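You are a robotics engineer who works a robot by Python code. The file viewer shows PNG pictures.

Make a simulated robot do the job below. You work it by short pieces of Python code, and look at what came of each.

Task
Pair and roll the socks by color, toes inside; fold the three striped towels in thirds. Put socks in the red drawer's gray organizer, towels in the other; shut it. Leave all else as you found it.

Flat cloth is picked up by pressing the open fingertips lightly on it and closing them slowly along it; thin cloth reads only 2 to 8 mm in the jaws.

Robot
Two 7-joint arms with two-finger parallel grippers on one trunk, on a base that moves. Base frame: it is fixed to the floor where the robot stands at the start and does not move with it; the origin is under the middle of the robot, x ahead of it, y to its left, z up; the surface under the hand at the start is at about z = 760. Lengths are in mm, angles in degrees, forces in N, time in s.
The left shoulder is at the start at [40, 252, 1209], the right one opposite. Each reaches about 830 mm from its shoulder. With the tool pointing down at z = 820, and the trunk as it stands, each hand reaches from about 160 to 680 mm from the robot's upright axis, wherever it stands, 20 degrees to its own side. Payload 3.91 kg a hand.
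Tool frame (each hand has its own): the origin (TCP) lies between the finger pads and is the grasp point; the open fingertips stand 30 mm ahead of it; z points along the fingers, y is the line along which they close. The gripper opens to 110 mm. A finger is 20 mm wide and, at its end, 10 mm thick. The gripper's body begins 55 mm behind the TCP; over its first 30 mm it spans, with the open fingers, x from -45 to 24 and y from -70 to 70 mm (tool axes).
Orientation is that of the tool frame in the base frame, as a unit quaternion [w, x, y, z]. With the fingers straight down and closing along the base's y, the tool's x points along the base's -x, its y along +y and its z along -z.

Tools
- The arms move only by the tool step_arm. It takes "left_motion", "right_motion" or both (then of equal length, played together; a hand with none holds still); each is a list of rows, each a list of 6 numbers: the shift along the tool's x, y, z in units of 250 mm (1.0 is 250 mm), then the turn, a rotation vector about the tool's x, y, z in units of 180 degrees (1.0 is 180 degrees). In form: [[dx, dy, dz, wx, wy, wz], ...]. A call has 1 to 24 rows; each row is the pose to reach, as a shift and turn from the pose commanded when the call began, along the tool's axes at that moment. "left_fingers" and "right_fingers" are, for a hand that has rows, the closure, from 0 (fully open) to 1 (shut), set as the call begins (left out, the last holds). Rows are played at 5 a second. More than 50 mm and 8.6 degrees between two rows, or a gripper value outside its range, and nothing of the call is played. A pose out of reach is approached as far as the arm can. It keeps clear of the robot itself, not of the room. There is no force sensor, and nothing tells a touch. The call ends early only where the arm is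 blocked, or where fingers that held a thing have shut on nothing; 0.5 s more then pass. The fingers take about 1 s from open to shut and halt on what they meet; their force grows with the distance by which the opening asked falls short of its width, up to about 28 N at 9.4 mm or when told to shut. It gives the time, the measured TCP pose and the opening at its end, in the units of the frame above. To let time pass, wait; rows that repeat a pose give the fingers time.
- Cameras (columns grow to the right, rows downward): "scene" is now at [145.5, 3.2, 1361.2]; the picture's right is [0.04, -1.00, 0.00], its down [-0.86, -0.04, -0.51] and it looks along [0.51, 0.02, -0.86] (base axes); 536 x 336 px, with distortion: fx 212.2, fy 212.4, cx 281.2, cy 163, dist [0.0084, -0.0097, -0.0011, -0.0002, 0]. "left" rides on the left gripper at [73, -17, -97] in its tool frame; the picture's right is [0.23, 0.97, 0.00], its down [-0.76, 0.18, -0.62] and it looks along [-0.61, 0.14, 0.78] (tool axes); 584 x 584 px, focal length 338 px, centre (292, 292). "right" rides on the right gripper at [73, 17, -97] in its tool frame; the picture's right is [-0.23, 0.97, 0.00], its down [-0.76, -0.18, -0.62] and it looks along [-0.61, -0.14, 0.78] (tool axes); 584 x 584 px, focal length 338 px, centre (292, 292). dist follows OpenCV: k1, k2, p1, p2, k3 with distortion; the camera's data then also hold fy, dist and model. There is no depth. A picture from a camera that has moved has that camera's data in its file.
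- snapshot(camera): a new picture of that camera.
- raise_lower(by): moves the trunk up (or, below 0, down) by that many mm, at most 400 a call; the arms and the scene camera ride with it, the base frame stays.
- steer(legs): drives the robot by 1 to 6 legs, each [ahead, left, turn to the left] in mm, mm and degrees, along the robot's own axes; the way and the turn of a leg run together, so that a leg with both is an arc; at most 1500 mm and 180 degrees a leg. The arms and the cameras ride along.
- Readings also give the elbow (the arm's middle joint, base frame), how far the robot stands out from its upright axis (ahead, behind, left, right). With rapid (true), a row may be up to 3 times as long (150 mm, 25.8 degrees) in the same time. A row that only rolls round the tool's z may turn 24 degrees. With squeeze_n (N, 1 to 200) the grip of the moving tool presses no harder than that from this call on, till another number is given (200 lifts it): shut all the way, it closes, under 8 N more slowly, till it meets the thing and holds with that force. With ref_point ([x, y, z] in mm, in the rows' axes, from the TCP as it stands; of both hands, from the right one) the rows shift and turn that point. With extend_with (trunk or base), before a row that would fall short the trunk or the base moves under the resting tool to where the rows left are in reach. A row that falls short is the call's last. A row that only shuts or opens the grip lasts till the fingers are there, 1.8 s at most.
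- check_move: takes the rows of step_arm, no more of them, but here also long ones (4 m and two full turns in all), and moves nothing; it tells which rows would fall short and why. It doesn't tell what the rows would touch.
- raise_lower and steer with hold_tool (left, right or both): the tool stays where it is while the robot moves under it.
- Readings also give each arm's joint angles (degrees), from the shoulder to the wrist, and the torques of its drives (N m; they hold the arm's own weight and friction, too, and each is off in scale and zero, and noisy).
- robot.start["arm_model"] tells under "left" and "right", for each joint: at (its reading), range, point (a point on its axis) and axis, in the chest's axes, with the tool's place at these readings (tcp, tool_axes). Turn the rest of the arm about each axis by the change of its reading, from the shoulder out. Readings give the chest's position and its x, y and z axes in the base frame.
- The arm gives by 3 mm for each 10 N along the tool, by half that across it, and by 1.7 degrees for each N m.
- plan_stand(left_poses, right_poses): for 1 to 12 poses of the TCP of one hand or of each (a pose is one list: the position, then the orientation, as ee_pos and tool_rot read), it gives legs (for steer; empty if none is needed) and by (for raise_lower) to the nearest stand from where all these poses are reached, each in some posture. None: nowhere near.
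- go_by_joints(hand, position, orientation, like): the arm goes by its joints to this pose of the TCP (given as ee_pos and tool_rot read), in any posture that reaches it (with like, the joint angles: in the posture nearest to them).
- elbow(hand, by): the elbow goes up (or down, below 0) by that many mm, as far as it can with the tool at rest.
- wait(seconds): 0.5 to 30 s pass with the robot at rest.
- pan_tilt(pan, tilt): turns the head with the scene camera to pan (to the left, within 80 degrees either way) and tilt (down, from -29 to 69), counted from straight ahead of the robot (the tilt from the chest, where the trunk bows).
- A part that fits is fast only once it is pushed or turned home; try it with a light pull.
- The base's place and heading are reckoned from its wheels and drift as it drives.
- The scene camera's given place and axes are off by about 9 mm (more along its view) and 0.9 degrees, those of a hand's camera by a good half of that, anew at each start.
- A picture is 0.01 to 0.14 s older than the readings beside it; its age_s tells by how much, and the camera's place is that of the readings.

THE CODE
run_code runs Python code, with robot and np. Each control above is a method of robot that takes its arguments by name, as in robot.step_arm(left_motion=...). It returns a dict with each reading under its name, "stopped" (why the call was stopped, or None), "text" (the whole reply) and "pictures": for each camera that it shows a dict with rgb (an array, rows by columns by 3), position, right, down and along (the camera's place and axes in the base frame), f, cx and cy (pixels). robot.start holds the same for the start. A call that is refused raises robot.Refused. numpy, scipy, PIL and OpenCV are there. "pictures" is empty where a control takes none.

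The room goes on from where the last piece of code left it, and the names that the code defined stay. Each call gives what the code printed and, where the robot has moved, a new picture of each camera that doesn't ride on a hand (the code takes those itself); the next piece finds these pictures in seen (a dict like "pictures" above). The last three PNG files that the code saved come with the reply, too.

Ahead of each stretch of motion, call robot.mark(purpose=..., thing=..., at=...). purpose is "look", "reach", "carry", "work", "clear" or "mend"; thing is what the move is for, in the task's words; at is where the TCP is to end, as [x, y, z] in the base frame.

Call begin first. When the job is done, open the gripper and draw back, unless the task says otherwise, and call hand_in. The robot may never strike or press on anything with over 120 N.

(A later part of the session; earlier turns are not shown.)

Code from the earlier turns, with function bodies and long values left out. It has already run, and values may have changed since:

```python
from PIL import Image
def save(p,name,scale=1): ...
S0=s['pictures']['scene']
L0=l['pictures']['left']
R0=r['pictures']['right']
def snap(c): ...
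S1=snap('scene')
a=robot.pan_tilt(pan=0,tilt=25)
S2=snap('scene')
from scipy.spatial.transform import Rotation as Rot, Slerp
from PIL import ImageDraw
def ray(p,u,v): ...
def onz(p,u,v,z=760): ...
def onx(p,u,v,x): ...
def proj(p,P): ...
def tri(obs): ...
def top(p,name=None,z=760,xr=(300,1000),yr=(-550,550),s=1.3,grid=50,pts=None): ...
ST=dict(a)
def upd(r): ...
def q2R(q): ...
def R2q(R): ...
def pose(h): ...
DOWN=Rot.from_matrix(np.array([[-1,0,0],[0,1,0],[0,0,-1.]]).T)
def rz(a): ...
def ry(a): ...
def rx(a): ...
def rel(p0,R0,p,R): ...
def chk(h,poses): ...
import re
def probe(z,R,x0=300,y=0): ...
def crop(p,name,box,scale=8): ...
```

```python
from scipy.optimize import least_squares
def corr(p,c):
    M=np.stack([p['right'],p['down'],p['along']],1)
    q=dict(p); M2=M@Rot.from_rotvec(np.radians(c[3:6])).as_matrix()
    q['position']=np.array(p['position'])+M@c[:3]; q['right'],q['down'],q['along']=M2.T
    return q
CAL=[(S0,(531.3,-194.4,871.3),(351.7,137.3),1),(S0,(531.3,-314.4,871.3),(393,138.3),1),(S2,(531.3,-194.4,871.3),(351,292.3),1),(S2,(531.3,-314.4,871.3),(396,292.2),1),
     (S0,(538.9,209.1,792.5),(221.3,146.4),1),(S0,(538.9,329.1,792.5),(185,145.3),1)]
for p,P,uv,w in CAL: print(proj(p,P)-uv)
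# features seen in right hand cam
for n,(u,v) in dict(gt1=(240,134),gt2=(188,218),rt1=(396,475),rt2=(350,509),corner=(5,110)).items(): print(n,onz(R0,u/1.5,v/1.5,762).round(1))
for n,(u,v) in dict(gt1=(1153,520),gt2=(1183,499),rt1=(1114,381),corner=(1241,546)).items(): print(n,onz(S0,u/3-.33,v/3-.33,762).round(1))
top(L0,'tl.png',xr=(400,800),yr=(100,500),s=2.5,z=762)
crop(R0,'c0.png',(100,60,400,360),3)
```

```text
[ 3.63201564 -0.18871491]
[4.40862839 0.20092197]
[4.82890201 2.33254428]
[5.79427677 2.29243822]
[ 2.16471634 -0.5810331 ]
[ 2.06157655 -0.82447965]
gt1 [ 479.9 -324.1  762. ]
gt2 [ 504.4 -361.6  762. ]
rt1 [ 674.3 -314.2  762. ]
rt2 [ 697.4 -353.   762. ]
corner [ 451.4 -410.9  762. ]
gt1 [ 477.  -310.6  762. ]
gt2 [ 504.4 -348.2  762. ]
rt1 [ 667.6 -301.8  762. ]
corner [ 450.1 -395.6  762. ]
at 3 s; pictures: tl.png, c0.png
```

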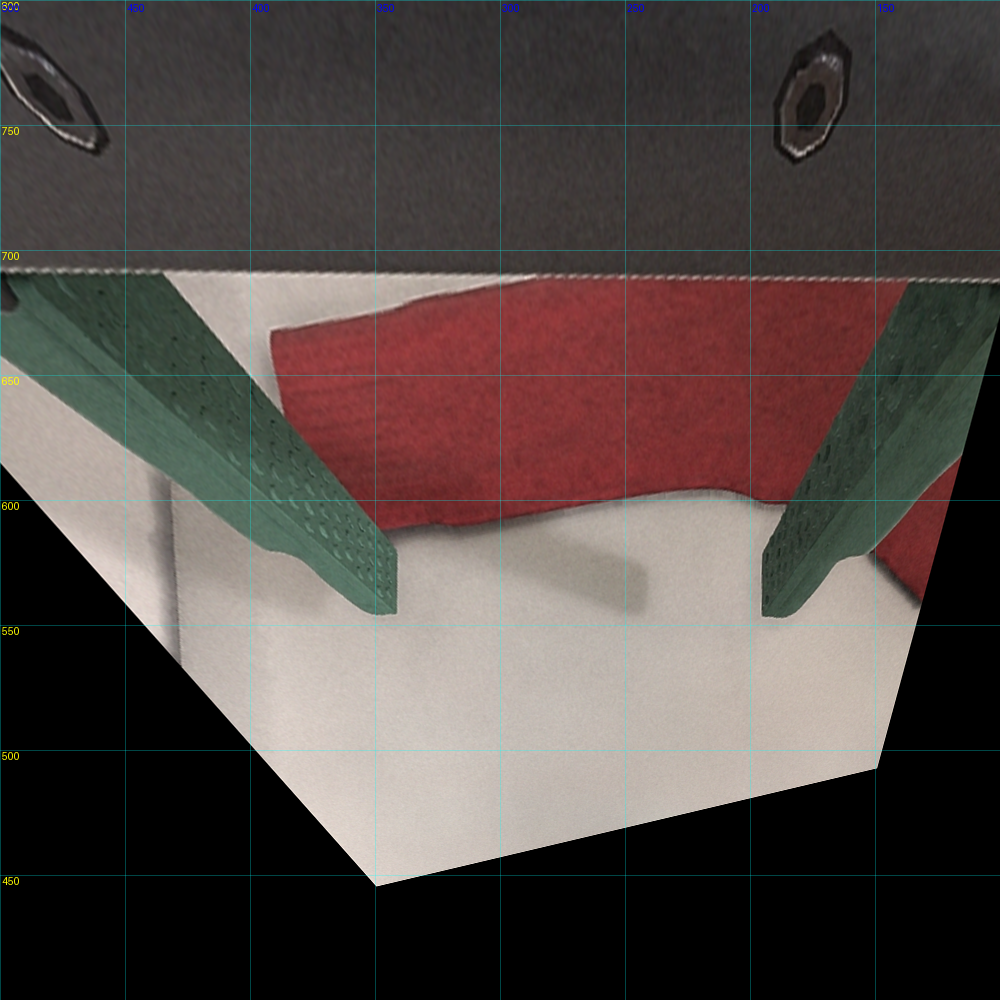

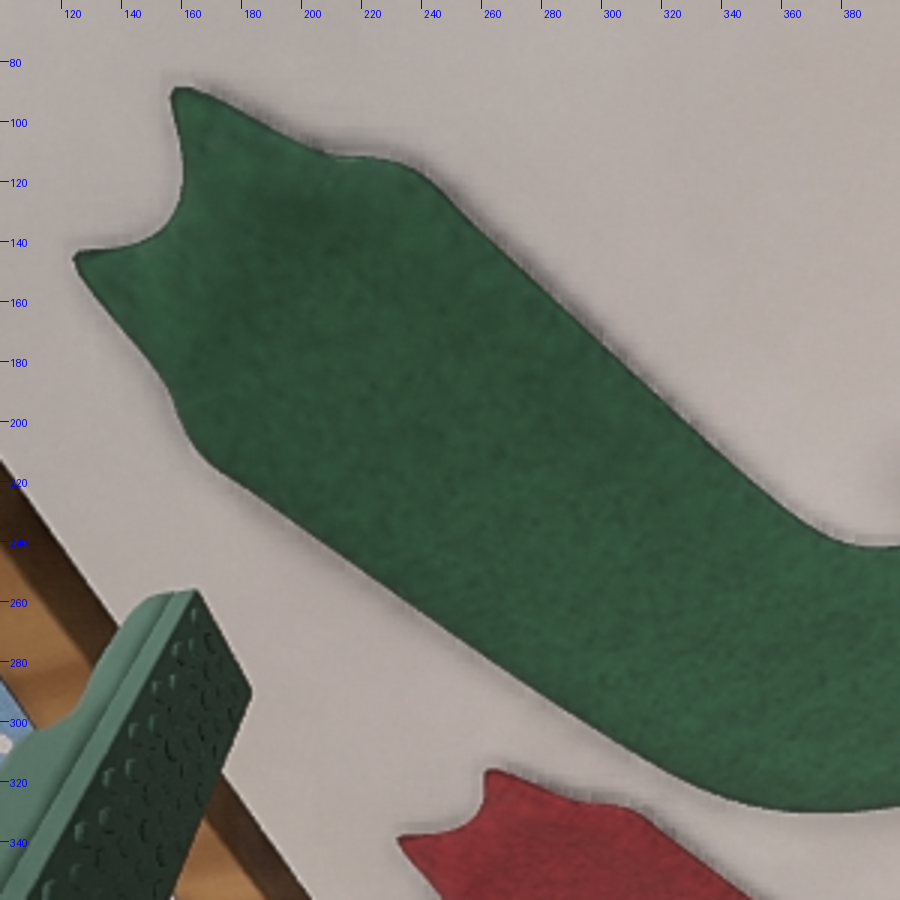

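```python
CAL+= [(S0,(479.9,-324.1,762),(1153/3-.33,520/3-.33),1),(S0,(504.4,-361.6,762),(1183/3-.33,499/3-.33),1),(S0,(674.3,-314.2,762),(1114/3-.33,381/3-.33),.7),(S0,(451.4,-410.9,760),(1241/3-.33,546/3-.33),.7)]
# consistency between the two head tilts (same table points)
PAIR=[((871,240),(844,676)),((869,277),(843,712)),((866,351),(844,795)),((865,398),(845,855)),((826,384),(801,838)),((854,365),(832,815)),((595,259),(573,703)),((849,484),(830,980)),((1183,499),(1226,986))]
def fitcal():
    def res(c):
        r=[]
        for p,P,uv,w in CAL: r+=list(w*(proj(corr(p,c),P)-uv))
        for a_,b_ in PAIR:
            P=onz(corr(S0,c),a_[0]/3-.33,a_[1]/3-.33,762)
            r+=list(0.8*(proj(corr(S2,c),P)-(np.array(b_)/3-.33)))
        r+=list(c[:3]/np.array([7,7,10]))+list(c[3:]/0.8)
        return np.array(r)
    f=least_squares(res,np.zeros(6)); print(f.x.round(2),f.fun.round(1)); return f.x
CS=fitcal()
S0c=corr(S0,CS);S1c=corr(S1,CS);S2c=corr(S2,CS)
top(S0c,'t0.png',z=762,xr=(350,1080)); top(S1c,'t1.png',z=762,xr=(350,1080))
for n,(u,v) in dict(fl=(455,568),fr=(1241,546),bl=(566,193),br=(1111,186)).items(): print(n,onz(S0c,u/3-.33,v/3-.33).round())
```

```text
[ 6.7  -0.8  -7.55 -0.07  0.19 -0.07] [-0.3  0.2 -0.2  0.7  0.3  0.4  0.5  0.4  0.  -0.5  0.2 -0.8 -0.  -0.7
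 -0.   0.2 -0.3 -0.6 -0.1 -0.   0.3 -0.3  0.3  0.2 -0.   0.3 -0.1  0.2
  0.2  0.3 -0.1 -0.3  0.1  0.1 -0.2  0.1  0.4 -1.1  1.  -0.1 -0.8 -0.1
  0.2 -0.1]
fl [390. 407. 760.]
fr [ 451. -411.  760.]
bl [1005.  455.  760.]
br [1063. -378.  760.]
at 3 s; pictures: t0.png, t1.png
```

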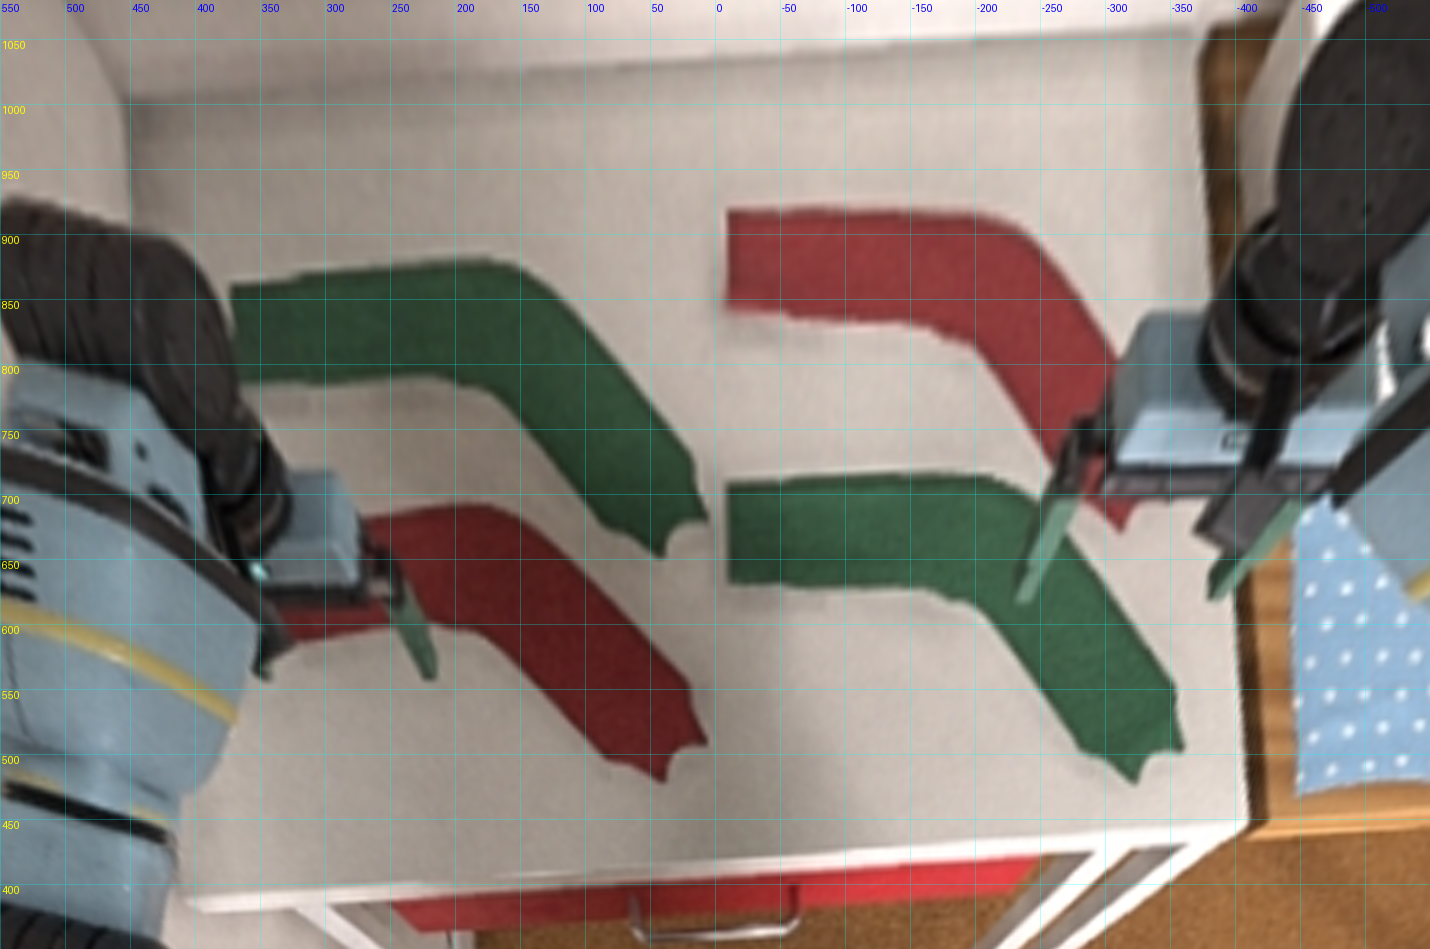

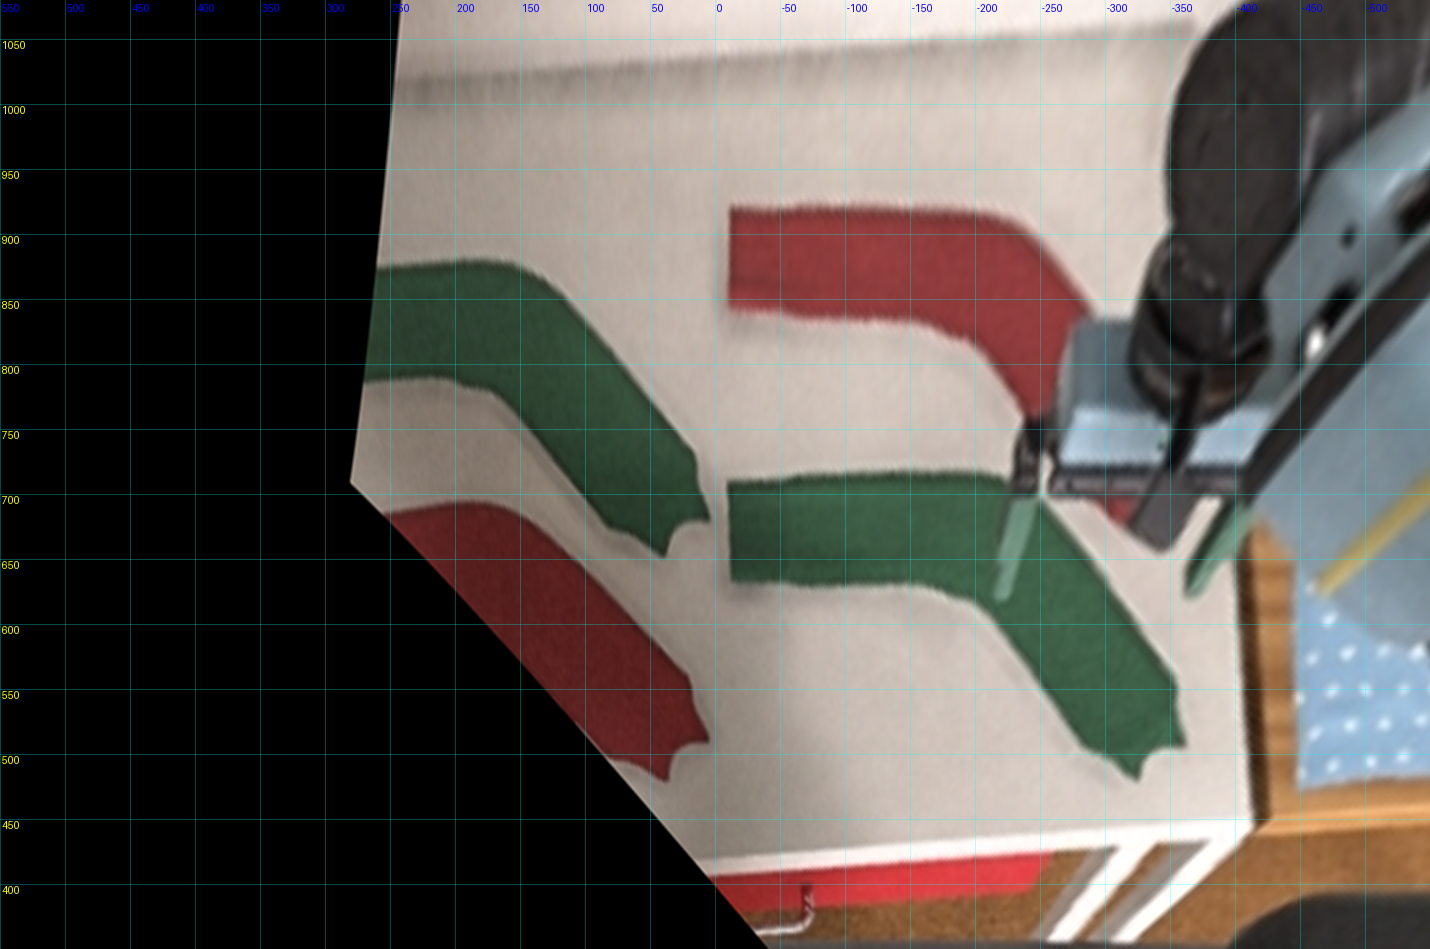

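```python
f3=lambda u,v:(u/3-.33,v/3-.33)
for n,a_,b_ in [('blue bl',(262,383),(944,499)),('blue br',(514,293),(1151,496)),('blue tl',(112,112),(969,309)),('blue tr',(455,66),(1203,307)),('green br',(217,414),(911,504)),('bracket top',(335,24),(1111,260)),('yellow bl',(590,191),(1273,425))]:
    P,e=tri([(S1c,*f3(*a_)),(S2c,*f3(*b_))]); print(n,P.round(),e)
print('baseboard',[onz(S0c,*f3(u,v),0).round() for u,v in [(662,610),(655,680)]])
TH=4.2; TX=np.array([np.cos(np.radians(TH)),np.sin(np.radians(TH)),0]); TY=np.array([-TX[1],TX[0],0])
for n,P in dict(fl=(390,407,0),fr=(451,-411,0),bl=(1005,455,0),br=(1063,-378,0)).items(): print(n,np.dot(P,TX).round(),np.dot(P,TY).round())
def onplane(p,u,v,n,d):
    o,r=ray(p,u,v); return o+r*(d-o@n)/(r@n)
for uv in [(476,263),(1111,260),(481,305),(1104,300),(420,60),(540,560)]:
    P=onplane(S2c,*f3(*uv),TX,1036); print(uv,P.round(),(P@TY).round())
crop(S2,'c0.png',(105,80,265,190),8); crop(S2,'c1.png',(265,80,425,190),8)
```

```text
blue bl [ 779. -115. 1125.] [1.3, 1.3]
blue br [ 774. -333. 1132.] [1.9, 1.9]
blue tl [ 800. -129. 1317.] [0.1, 0.1]
blue tr [ 832. -372. 1315.] [1.2, 1.2]
green br [ 787.  -80. 1112.] [1.4, 1.4]
bracket top [1057. -360. 1338.] [0.1, 0.1]
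yellow bl [ 801. -457. 1199.] [0.0, 0.0]
baseboard [array([620., 422.,   0.]), array([465., 408.,   0.])]
fl 419.0 377.0
fr 420.0 -443.0
bl 1036.0 380.0
br 1032.0 -455.0
(476, 263) [1006.  448. 1337.] 373.0
(1111, 260) [1065. -363. 1337.] -440.0
(481, 305) [1005.  454. 1287.] 379.0
(1104, 300) [1065. -363. 1286.] -440.0
(420, 60) [1005.  459. 1548.] 384.0
(540, 560) [1005.  455.  909.] 380.0
at 3 s; pictures: c0.png, c1.png
```

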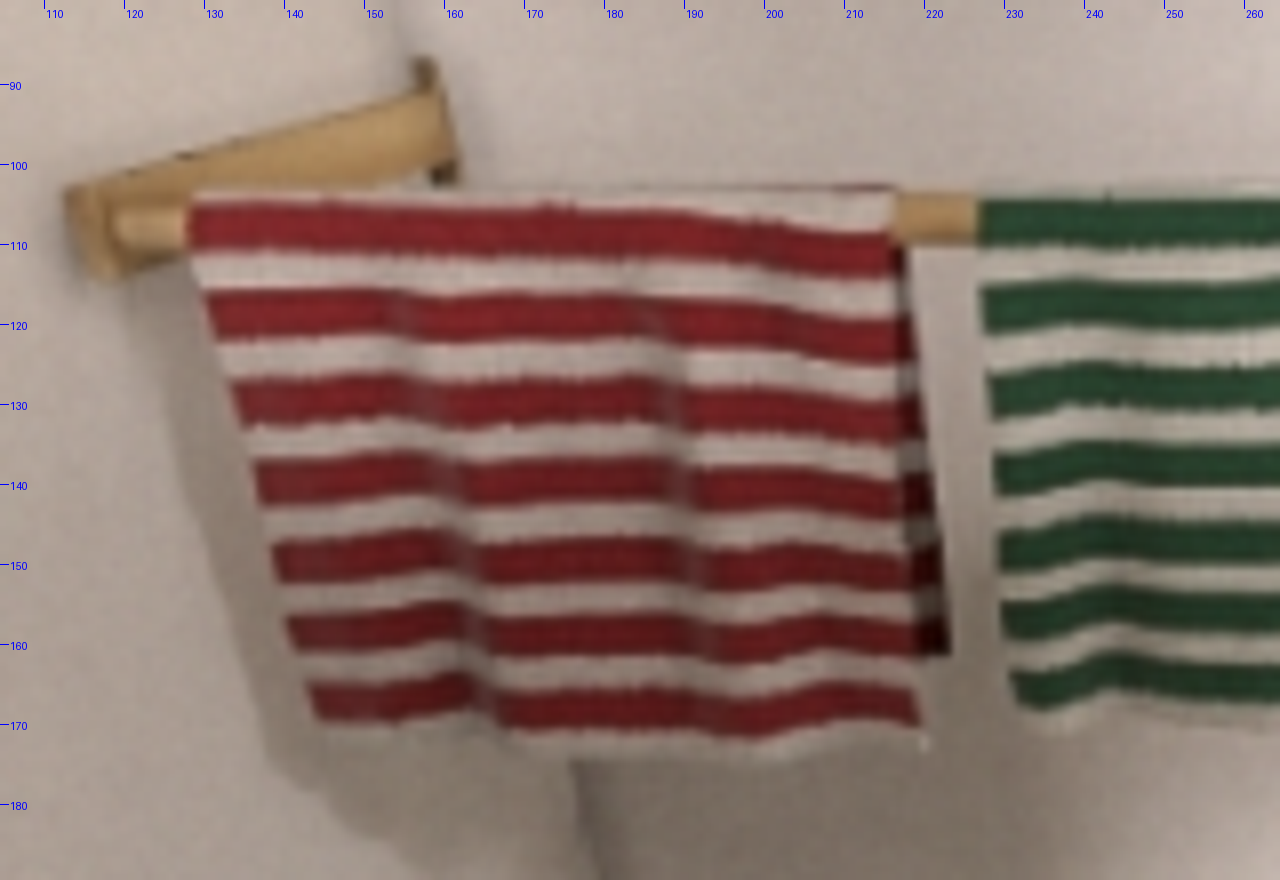

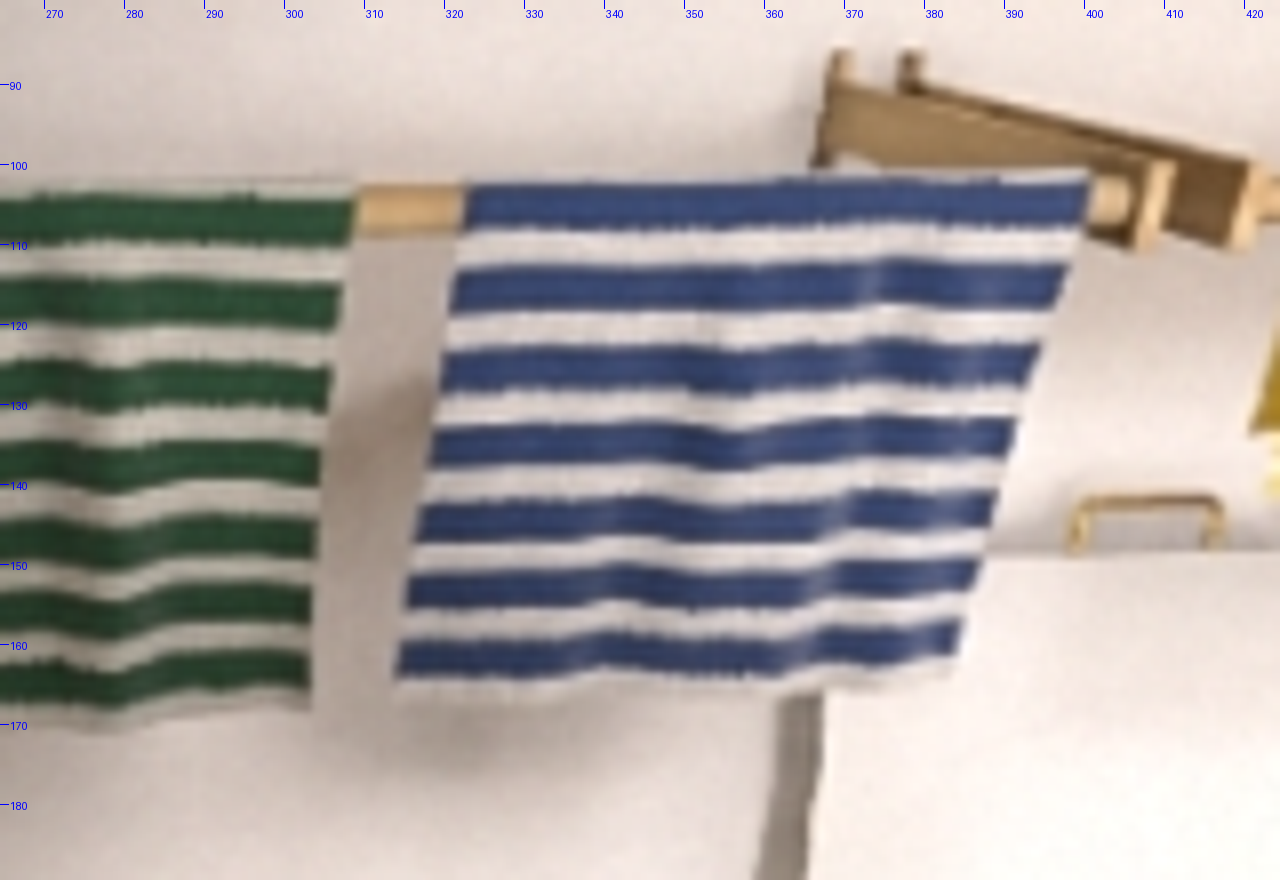

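```python
def fithand(P_,h,obs):
    p,R=np.array(robot.start[h+'_ee_pos']),q2R(robot.start[h+'_tool_rot'])
    def res(c):
        r=[]
        for t,uv in obs: r+=list((proj(corr(P_,c),p+R.apply(t))-(np.array(uv)/1.5-.17))/1.0)
        return np.r_[r,c[:3]/3,c[3:]/0.5]
    print(res(np.zeros(6)).round(1))
    f=least_squares(res,np.zeros(6)); print(h,f.x.round(2),f.fun.round(1)); return f.x
CH={}
CH['right']=fithand(R0,'right',[((10,-55,30),(247,385)),((-10,-55,30),(276,434)),((10,55,30),(651,301)),((-10,55,30),(651,362))])
CH['left']=fithand(L0,'left',[((10,-55,30),(214,287)),((-10,-55,30),(216,354)),((10,55,30),(631,381)),((-10,55,30),(601,430))])
crop(R0,'c0.png',(130,180,490,320),4); crop(L0,'c1.png',(100,170,460,310),4)

CMD={h:pose(h) for h in('left','right')}
def sync(*hs):
    for h in (hs or ('left','right')): CMD[h]=pose(h)
def brief(r=None):
    for h in('left','right'):
        p,R=pose(h); print(h[0],'pos',p,'err',(p-CMD[h][0]).round(1),'rot',np.degrees((CMD[h][1].inv()*R).magnitude()).round(1),'open',ST[h+'_opening'],'elb',ST[h+'_elbow'],'q',np.round(ST[h+'_joint angles']).astype(int).tolist())
    e=np.array(ST['left_elbow']); print(' t',ST['clock'],'base',ST['robot x, y, heading'],'out',ST['stands out'],'L elbow-wall',round(385-e@TY),'stopped',ST.get('stopped'))
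def samples(start,wps,v=40,w=7.5,n=None):
    P=[start[0]]+[np.array(p,float) for p,_ in wps]; Rs=[start[1]]+[R for _,R in wps]
    c=[max(np.linalg.norm(P[i+1]-P[i])/v,np.degrees((Rs[i].inv()*Rs[i+1]).magnitude())/w,1e-3) for i in range(len(wps))]
    return P,Rs,np.array(c)
def plan(L=None,R=None,v=40,w=7.5,hold=0):
    """waypoint lists for each hand (same count -> synchronised per segment)"""
    hs={h:x for h,x in(('left',L),('right',R)) if x is not None}
    S={h:samples(CMD[h],x,v,w) for h,x in hs.items()}
    same=len(set(len(x) for x in hs.values()))==1
    out={h:[] for h in hs}
    if same:
        c=np.max([S[h][2] for h in hs],0)
        for i,ci in enumerate(c):
            n=max(1,int(np.ceil(ci-1e-6)))
            for h in hs:
                P,Rs,_=S[h]; sl=Slerp([0,1],Rot.concatenate([Rs[i],Rs[i+1]]))
                for k in range(1,n+1): out[h].append((P[i]+(P[i+1]-P[i])*k/n,sl(k/n)))
    else:
        N=int(np.ceil(max(S[h][2].sum() for h in hs)))
        for h in hs:
            P,Rs,c=S[h]; t=np.r_[0,np.cumsum(c)]/c.sum(); sl=Slerp(t,Rot.concatenate(Rs)); P=np.array(P)
            for k in range(1,N+1):
                u=min(k/N,t[-1]); out[h].append((np.array([np.interp(u,t,P[:,j]) for j in range(3)]),sl(u)))
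    for h in hs: out[h]+= [out[h][-1]]*hold
    return out
def check(L=None,R=None):
    kw={}
    for h,x in(('left',L),('right',R)):
        if x is not None: kw[h+'_motion']=[rel(*CMD[h],p,R_) for p,R_ in x]
    return robot.check_move(**kw)['text']
def go(L=None,R=None,lf=None,rf=None,v=40,w=7.5,hold=0,quiet=False,**kw):
    out=plan(L,R,v,w,hold); N=len(next(iter(out.values())))
    nch=int(np.ceil(N/24)); sz=int(np.ceil(N/nch))
    for i in range(0,N,sz):
        a=dict(kw)
        for h in out:
            a[h+'_motion']=[rel(*CMD[h],p,R_) for p,R_ in out[h][i:i+sz]]
            f={'left':lf,'right':rf}[h]
            if f is not None and i==0: a[h+'_fingers']=float(np.clip(1-f/110,0,1))
        r=upd(robot.step_arm(**a))
        for h in out: CMD[h]=out[h][min(i+sz,N)-1]
        extra=[l for l in r['text'].split('\n') if not re.match(r'(clock|left_|right_|trunk travel|robot x|stands out|chest|head pan)',l)]
        if extra: print('NOTE',extra)
        if r['stopped'] or any('short' in l for l in extra):
            brief(); sync(*out.keys()); raise RuntimeError('stopped: %s'%r['stopped'])
    if not quiet: brief()
    return r
def cam(c):
    p=snap(c); return corr(p,CS if c=='scene' else CH[c])
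def drive(legs,**kw):
    r=upd(robot.steer(legs=legs,**kw)); sync()
    extra=[l for l in r['text'].split('\n') if not re.match(r'(clock|left_|right_|trunk travel|robot x|stands out|chest|head pan)',l)]
    if extra: print('NOTE',extra)
    brief(); return r
def head(p,t): return upd(robot.pan_tilt(pan=p,tilt=t))
def D(yaw=0,lean=0,tilt=0):
    """tool down; yaw about vertical; lean>0: fingers point toward the tool's -x (ahead); tilt>0: fingers point toward the tool's +y"""
    return rz(yaw)*rx(tilt)*ry(-lean)*DOWN
print(D(0,20).as_matrix().round(2),D(0,0,20).as_matrix().round(2))
```

```text
[ 2.8 -5.3  2.4 -2.9 -8.9 -3.7 -9.5 -0.9  0.   0.   0.   0.   0.   0. ]
right [-1.13 -2.76  5.82 -0.21  0.01  0.03] [ 0.2 -1.7  0.9  1.7  0.2 -2.1 -1.2  2.3 -0.4 -0.9  1.9 -0.4  0.   0.1]
[19.6  6.2 18.6  5.  -0.7 -2.3  0.1  0.2  0.   0.   0.   0.   0.   0. ]
left [ 2.91 -1.36  9.69 -0.3   0.25 -0.5 ] [ 0.3 -0.9  0.7  1.5 -0.1 -2.5 -1.   2.1  1.  -0.5  3.2 -0.6  0.5 -1. ]
[[-0.94  0.    0.34]
 [ 0.    1.    0.  ]
 [-0.34  0.   -0.94]] [[-1.    0.    0.  ]
 [ 0.    0.94  0.34]
 [ 0.    0.34 -0.94]]
at 3 s; pictures: c0.png, c1.png
```

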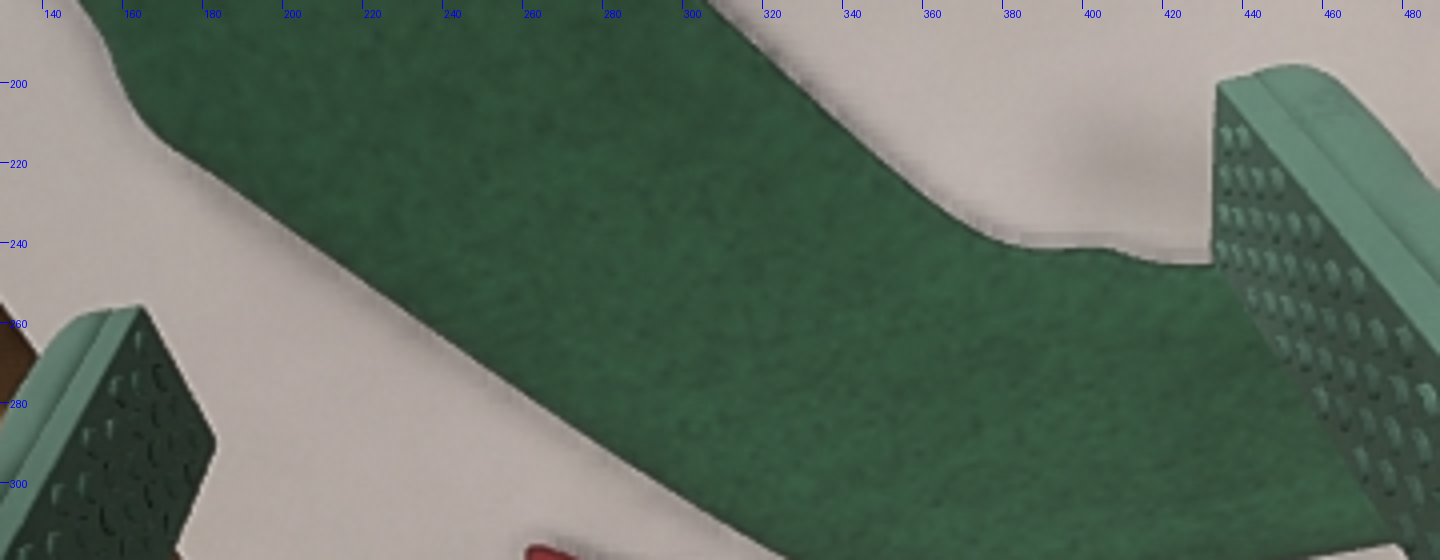

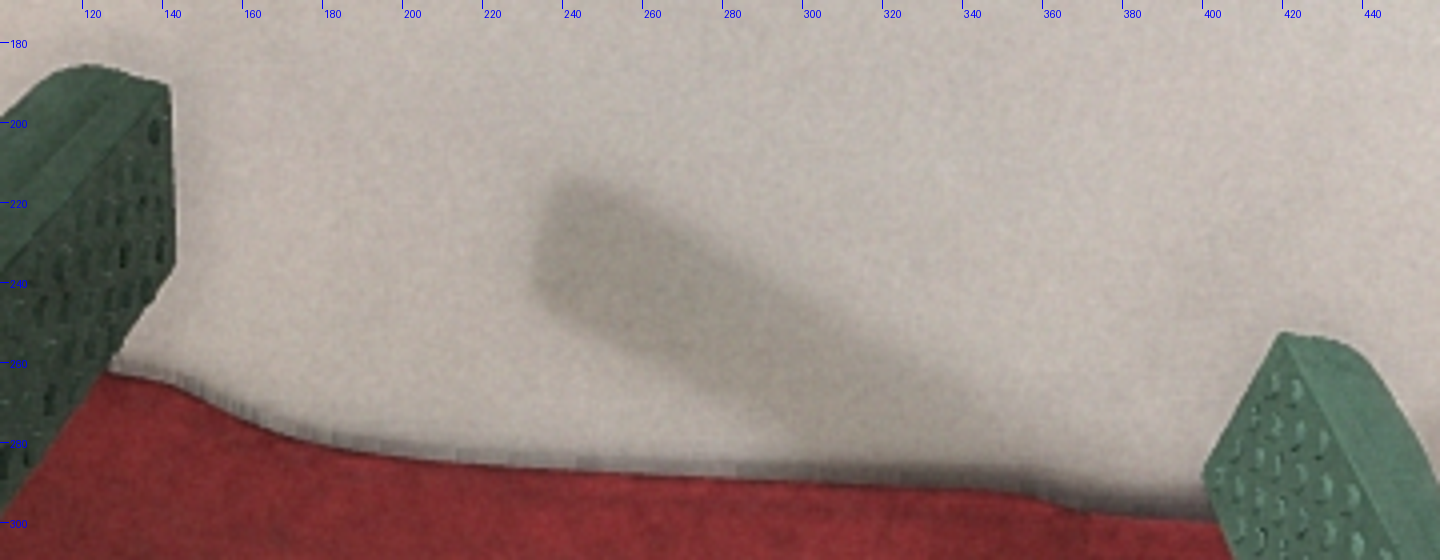

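```python
def u(a): return np.array([np.cos(np.radians(a)),np.sin(np.radians(a)),0.])
def V(x,y,z=0): return np.array([x,y,z],float)
def Z(p,z): return V(p[0],p[1],z)
def sock(C,T):
    C=V(*C);T=V(*T); a=np.degrees(np.arctan2(*(T-C)[[1,0]]))
    return dict(C=C,T=T,leg=a+28.9,foot=a-27)
SK=dict(G1=sock((823,371),(666,22.5)),G2=sock((670,-10),(491.5,-342.5)),R1=sock((630,383),(493.5,22)),R2=sock((880.5,-8.5),(685,-333.5)))
print(SK)
robot.mark(purpose='reach',thing='far green sock',at=[700,52,792])
go(R=[(V(465,20,845),D(-45,10))],rf=46)
drive([[240,-60,0]])
```

```text
{'G1': {'C': array([823., 371.,   0.]), 'T': array([666. ,  22.5,   0. ]), 'leg': np.float64(-85.35166697089986), 'foot': np.float64(-141.25166697089986)}, 'G2': {'C': array([670., -10.,   0.]), 'T': array([ 491.5, -342.5,    0. ]), 'leg': np.float64(-89.32877618136959), 'foot': np.float64(-145.2287761813696)}, 'R1': {'C': array([630., 383.,   0.]), 'T': array([493.5,  22. ,   0. ]), 'leg': np.float64(-81.81242451759204), 'foot': np.float64(-137.71242451759204)}, 'R2': {'C': array([880.5,  -8.5,   0. ]), 'T': array([ 685. , -333.5,    0. ]), 'leg': np.float64(-92.1285267729807), 'foot': np.float64(-148.0285267729807)}}
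NOTE ["right joints allow a turn about the tool's z of: [80.0, -300.0]"]
l pos [549.  269.1 822.7] err [0.1 0.  0.2] rot 0.1 open 110.0 elb [250.9, 337.9, 964.1] q [54, 17, -21, 75, 26, -104, 16]
r pos [464.5  20.2 844.9] err [-0.5  0.2 -0.1] rot 0.4 open 46.3 elb [291.0, -222.1, 990.0] q [65, 0, -63, 80, 31, -105, 107]
 t 5.2 base [-0.9, 2.5, 0.1] out [600.0, 280.0, 410.0, 320.0] L elbow-wall 66 stopped None
l pos [786.8 214.2 822.1] err [0. 0. 0.] rot 0.0 open 110.0 elb [488.0, 281.0, 964.0] q [54, 17, -21, 75, 26, -104, 16]
r pos [704.7 -34.8 844.7] err [0. 0. 0.] rot 0.0 open 46.3 elb [533.1, -278.9, 990.1] q [65, 0, -63, 80, 32, -105, 107]
 t 7.3 base [241.5, -59.5, 0.2] out [600.0, 280.0, 410.0, 320.0] L elbow-wall 140 stopped None
at 7 s; pictures: scene
```

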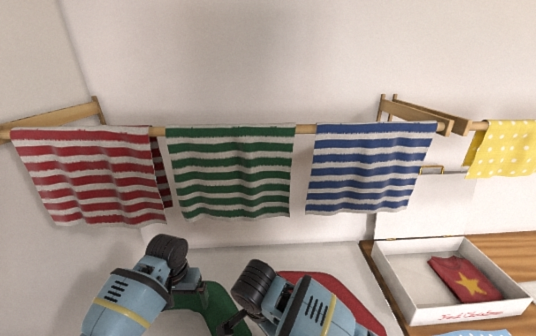

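```python
S3=cam('scene')
head(0,62)
def ends(k,dc,dt):
    s=SK[k]; return s['C']+dc*u(s['leg']), s['T']-dt*u(s['foot']), s['leg']+90, s['foot']+90
pc,pt,yc,yt=ends('G1',38,48); print(pc,pt,yc,yt)
Lp=[(Z(pc,815),D(yc,12))]; Rp=[(Z(pt,815),D(yt,12))]
print(check(Lp+[(Z(pc,788),D(yc,12))],Rp+[(Z(pt,788),D(yt,12))]))
print(check([(Z(pc,788),D(yc,0))],[(Z(pt,788),D(yt,0))]))
```

```text
[826.07951046 333.12498693   0.        ] [703.43532929  52.54323753   0.        ] 4.648333029100144 -51.25166697089986
every row is in reach
every row is in reach
at 9 s; pictures: scene
```

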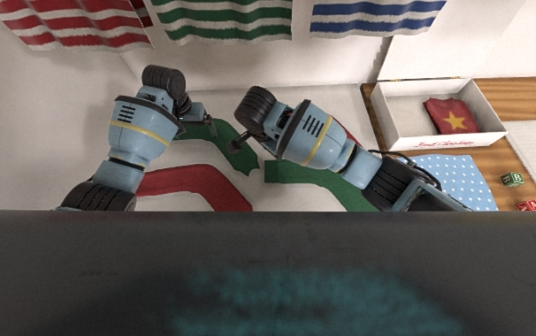

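```python
S4=cam('scene'); La=cam('left'); Ra=cam('right')
robot.mark(purpose='reach',thing='far green sock',at=[826,333,792])
go([(Z(pc,808),D(yc,0))],[(Z(pt,808),D(yt,0))],lf=46,v=30)
Lb=cam('left'); Rb=cam('right')
save(Lb,'l.png',1.3); save(Rb,'r.png',1.3); save(Ra,'ra.png',1.3)
print(ST['left_joint torques'],ST['right_joint torques'])
```

```text
NOTE ["left joints allow a turn about the tool's z of: [180.0, -190.0]", "right joints allow a turn about the tool's z of: [30.0, -290.0]"]
l pos [825.9 333.  808.9] err [-0.2 -0.1  0.9] rot 0.2 open 45.7 elb [518.8, 311.8, 1009.9] q [64, 22, -18, 51, 28, -93, 3]
r pos [702.9  52.1 808.8] err [-0.5 -0.4  0.8] rot 0.2 open 46.3 elb [521.1, -197.1, 1004.0] q [65, -15, -59, 56, 32, -94, 108]
 t 10.3 base [241.9, -59.6, 0.2] out [640.0, 280.0, 440.0, 320.0] L elbow-wall 112 stopped None
[24.01, 5.64, 1.72, 4.09, -0.1, -0.37, 0.13] [16.21, -7.73, 4.07, 5.93, 0.16, 0.02, -0.1]
at 10 s; pictures: scene, l.png, r.png, ra.png
```

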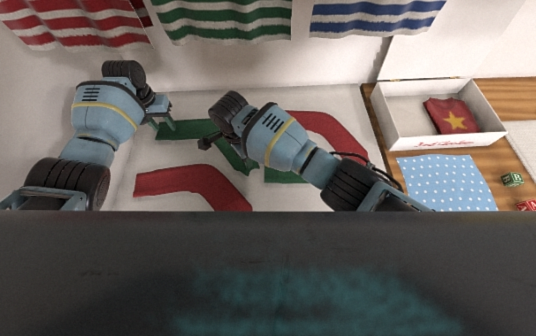

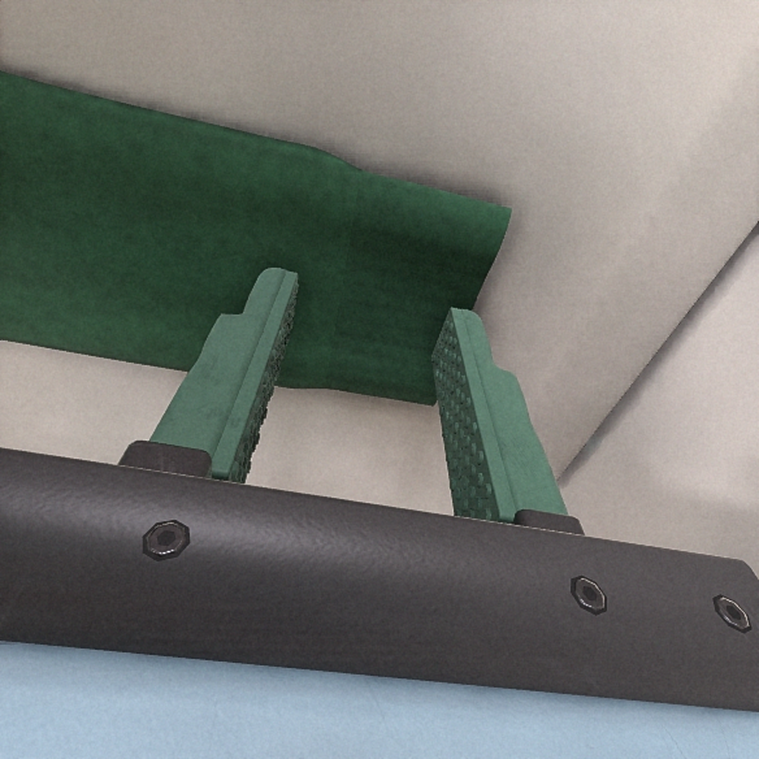

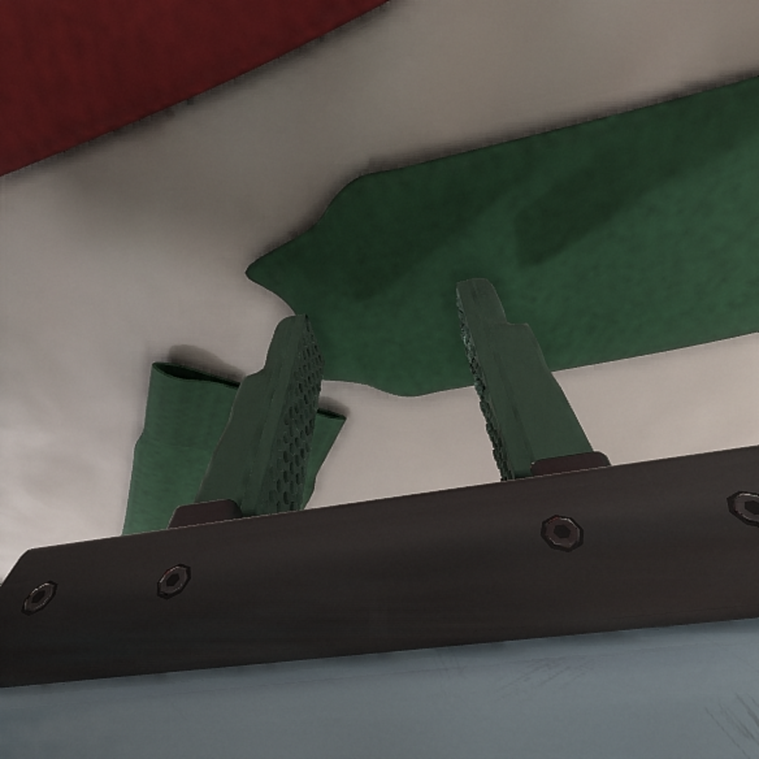

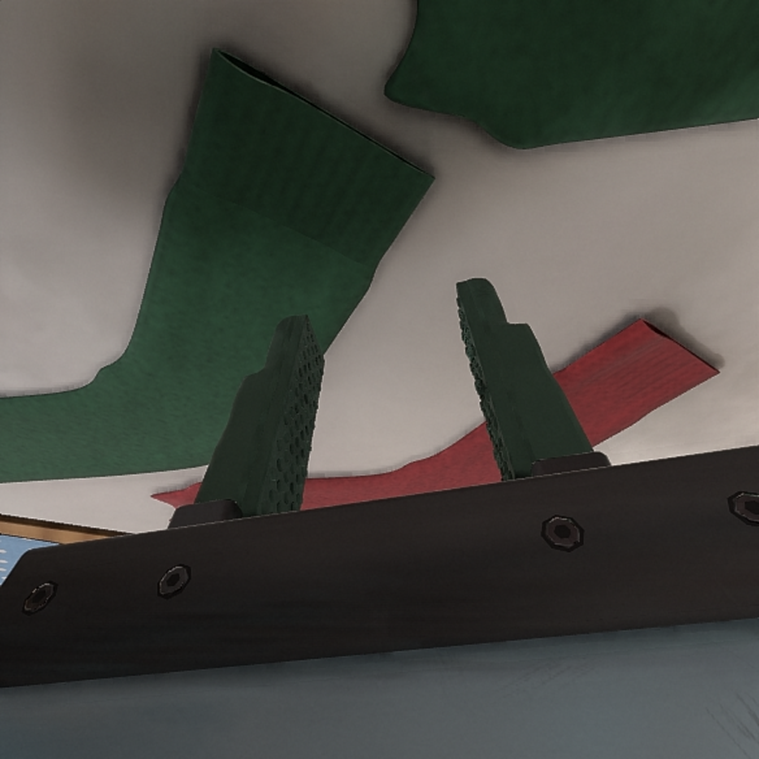

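```python
g=lambda u_,v_:(u_/1.3-.1,v_/1.3-.1)
for a_,b_ in [((215,48),(153,363)),((434,178),(347,417)),((524,149),(410,396))]:
    print(tri([(Ra,*g(*a_)),(Rb,*g(*b_))]))
def tips(h,op=None):
    p,R=pose(h); op=ST[h+'_opening'] if op is None else op
    return [p+R.apply((a,s*(op/2+b),30)) for a in(-10,10) for s in(-1,1) for b in(0,10)]
top(Lb,'tl.png',xr=(720,920),yr=(220,460),s=3.5,z=763,pts=tips('left'))
top(Rb,'tr.png',xr=(600,800),yr=(-80,160),s=3.5,z=763,pts=tips('right'))
save(La,'la.png',1.3)
```

```text
(array([634.42248844, -13.35256921, 762.28524777]), [0.6, 0.6])
(array([714.91514278, -11.12828182, 757.9395553 ]), [0.1, 0.1])
(array([733.27665833,  14.72454108, 762.07477082]), [0.9, 0.9])
at 10 s; pictures: tl.png, tr.png, la.png
```

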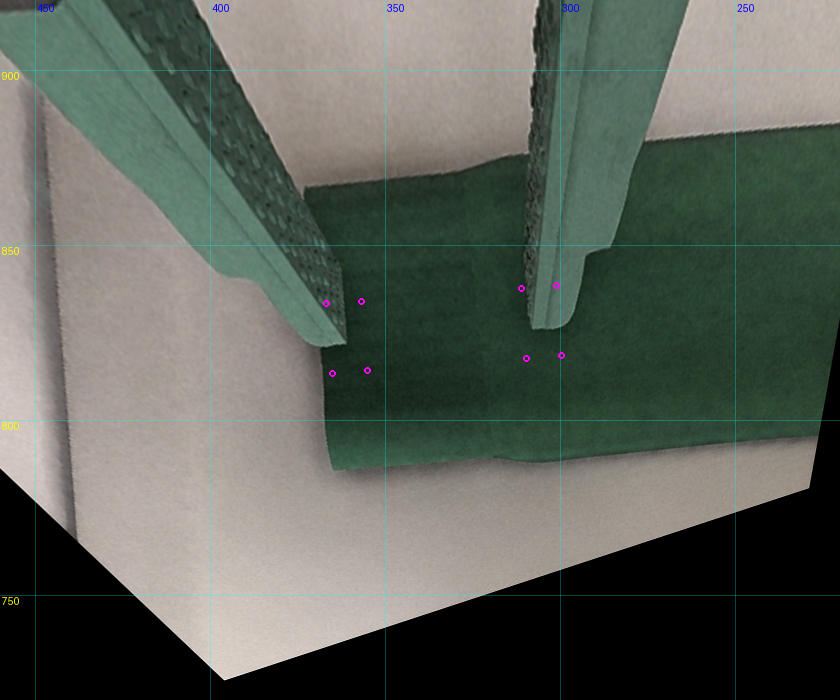

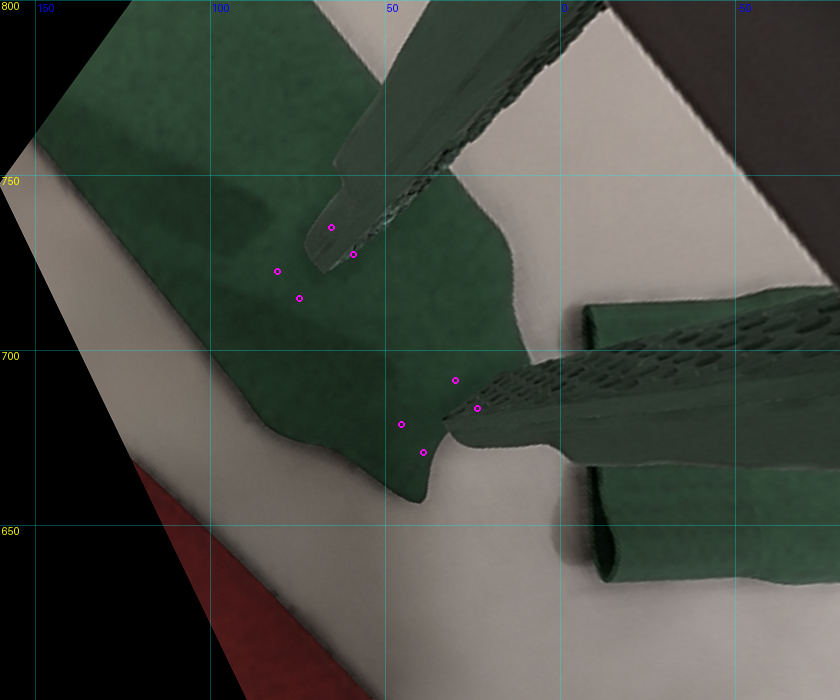

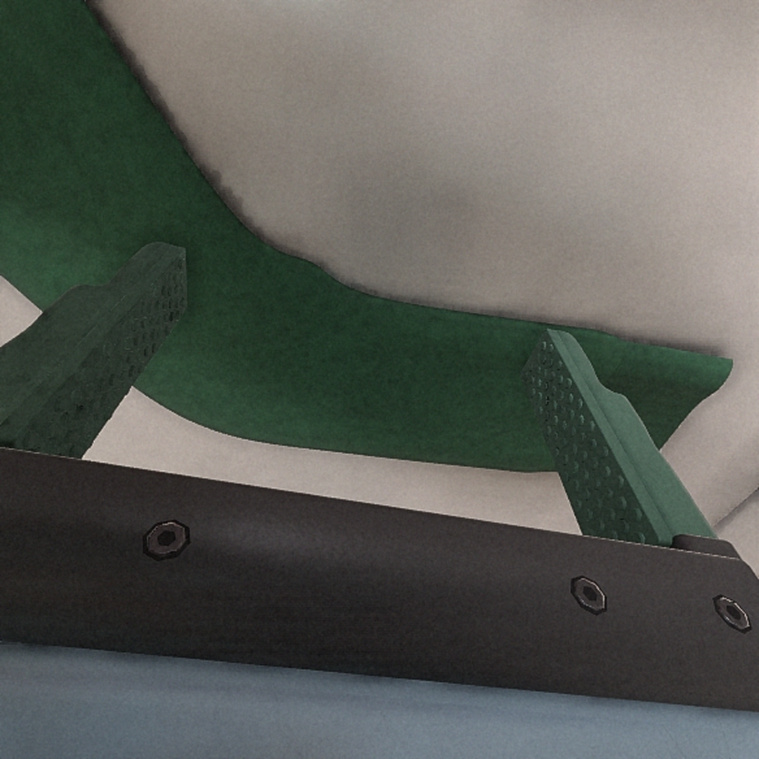

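```python
pt=pt-4*u(SK['G1']['foot'])+V(2,0,0); pc=pc+2*u(SK['G1']['leg'])
def tq(): print(' tq',ST['left_joint torques'][:4],ST['right_joint torques'][:4])
go([(Z(pc,791),D(yc))],[(Z(pt,791),D(yt))],v=9); tq()
go([(Z(pc,788),D(yc))],[(Z(pt,788),D(yt))],v=9); tq()
```

```text
NOTE ["left joints allow a turn about the tool's z of: [180.0, -190.0]", "right joints allow a turn about the tool's z of: [0.0, -290.0]"]
l pos [826.6 332.1 796.5] err [0.4 1.  5.5] rot 0.2 open 45.6 elb [521.1, 308.1, 1008.9] q [64, 21, -18, 48, 28, -91, 3]
r pos [707.9  55.3 791.3] err [-0.7  0.3  0.3] rot 0.2 open 46.2 elb [519.0, -186.8, 1008.0] q [65, -17, -59, 50, 32, -90, 106]
 t 11.3 base [241.9, -59.5, 0.2] out [640.0, 280.0, 440.0, 320.0] L elbow-wall 116 stopped None
 tq [18.0, 3.64, 0.56, 2.26] [15.97, -7.64, 3.85, 5.65]
NOTE ["left joints allow a turn about the tool's z of: [180.0, -190.0]", "right joints allow a turn about the tool's z of: [0.0, -290.0]"]
l pos [826.7 332.1 796.4] err [0.5 1.  8.4] rot 0.4 open 45.6 elb [520.9, 306.9, 1010.1] q [64, 21, -18, 48, 28, -90, 3]
r pos [707.7  54.9 790.7] err [-0.9 -0.1  2.7] rot 0.3 open 46.2 elb [519.0, -186.8, 1008.0] q [65, -17, -59, 49, 32, -89, 106]
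 t 11.7 base [241.8, -59.6, 0.2] out [640.0, 280.0, 440.0, 320.0] L elbow-wall 117 stopped None
 tq [15.4, 2.47, 0.19, 1.89] [14.5, -7.52, 3.49, 4.37]
at 12 s; pictures: scene
```

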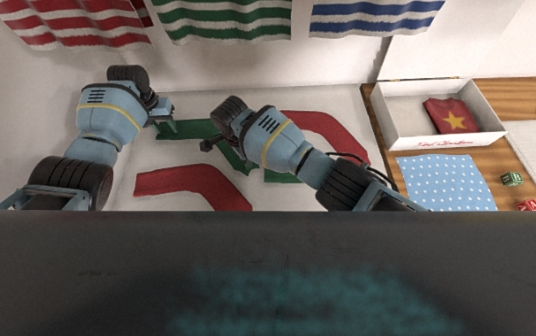

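```python
ZT={'left':796.3,'right':790.7}
pc2=pc+22*u(SK['G1']['leg'])
go([(Z(pc+4*u(SK['G1']['leg']),794),D(yc)),(Z(pc2,794),D(yc))],[(Z(pt,788.3),D(yt)),(Z(pt,788.3),D(yt))],lf=0,rf=0,v=6,hold=4,squeeze_n=7); tq()
Lb=cam('left'); Rb=cam('right'); save(Lb,'l.png',1.3); save(Rb,'r.png',1.3)
```

```text
NOTE ["left joints allow a turn about the tool's z of: [190.0, -190.0]", "right joints allow a turn about the tool's z of: [0.0, -290.0]"]
l pos [828.2 308.7 796.7] err [ 0.2 -0.5  2.7] rot 0.4 open 9.7 elb [520.1, 299.1, 1003.0] q [63, 20, -19, 51, 27, -92, 5]
r pos [708.7  55.6 790.6] err [0.1 0.6 2.3] rot 0.4 open 9.4 elb [519.0, -186.8, 1008.0] q [65, -17, -59, 50, 31, -90, 106]
 t 14.4 base [241.9, -59.6, 0.2] out [640.0, 280.0, 420.0, 320.0] L elbow-wall 125 stopped None
 tq [21.96, 5.47, 0.9, 3.02] [14.38, -6.71, 3.67, 4.69]
at 14 s; pictures: scene, l.png, r.png
```

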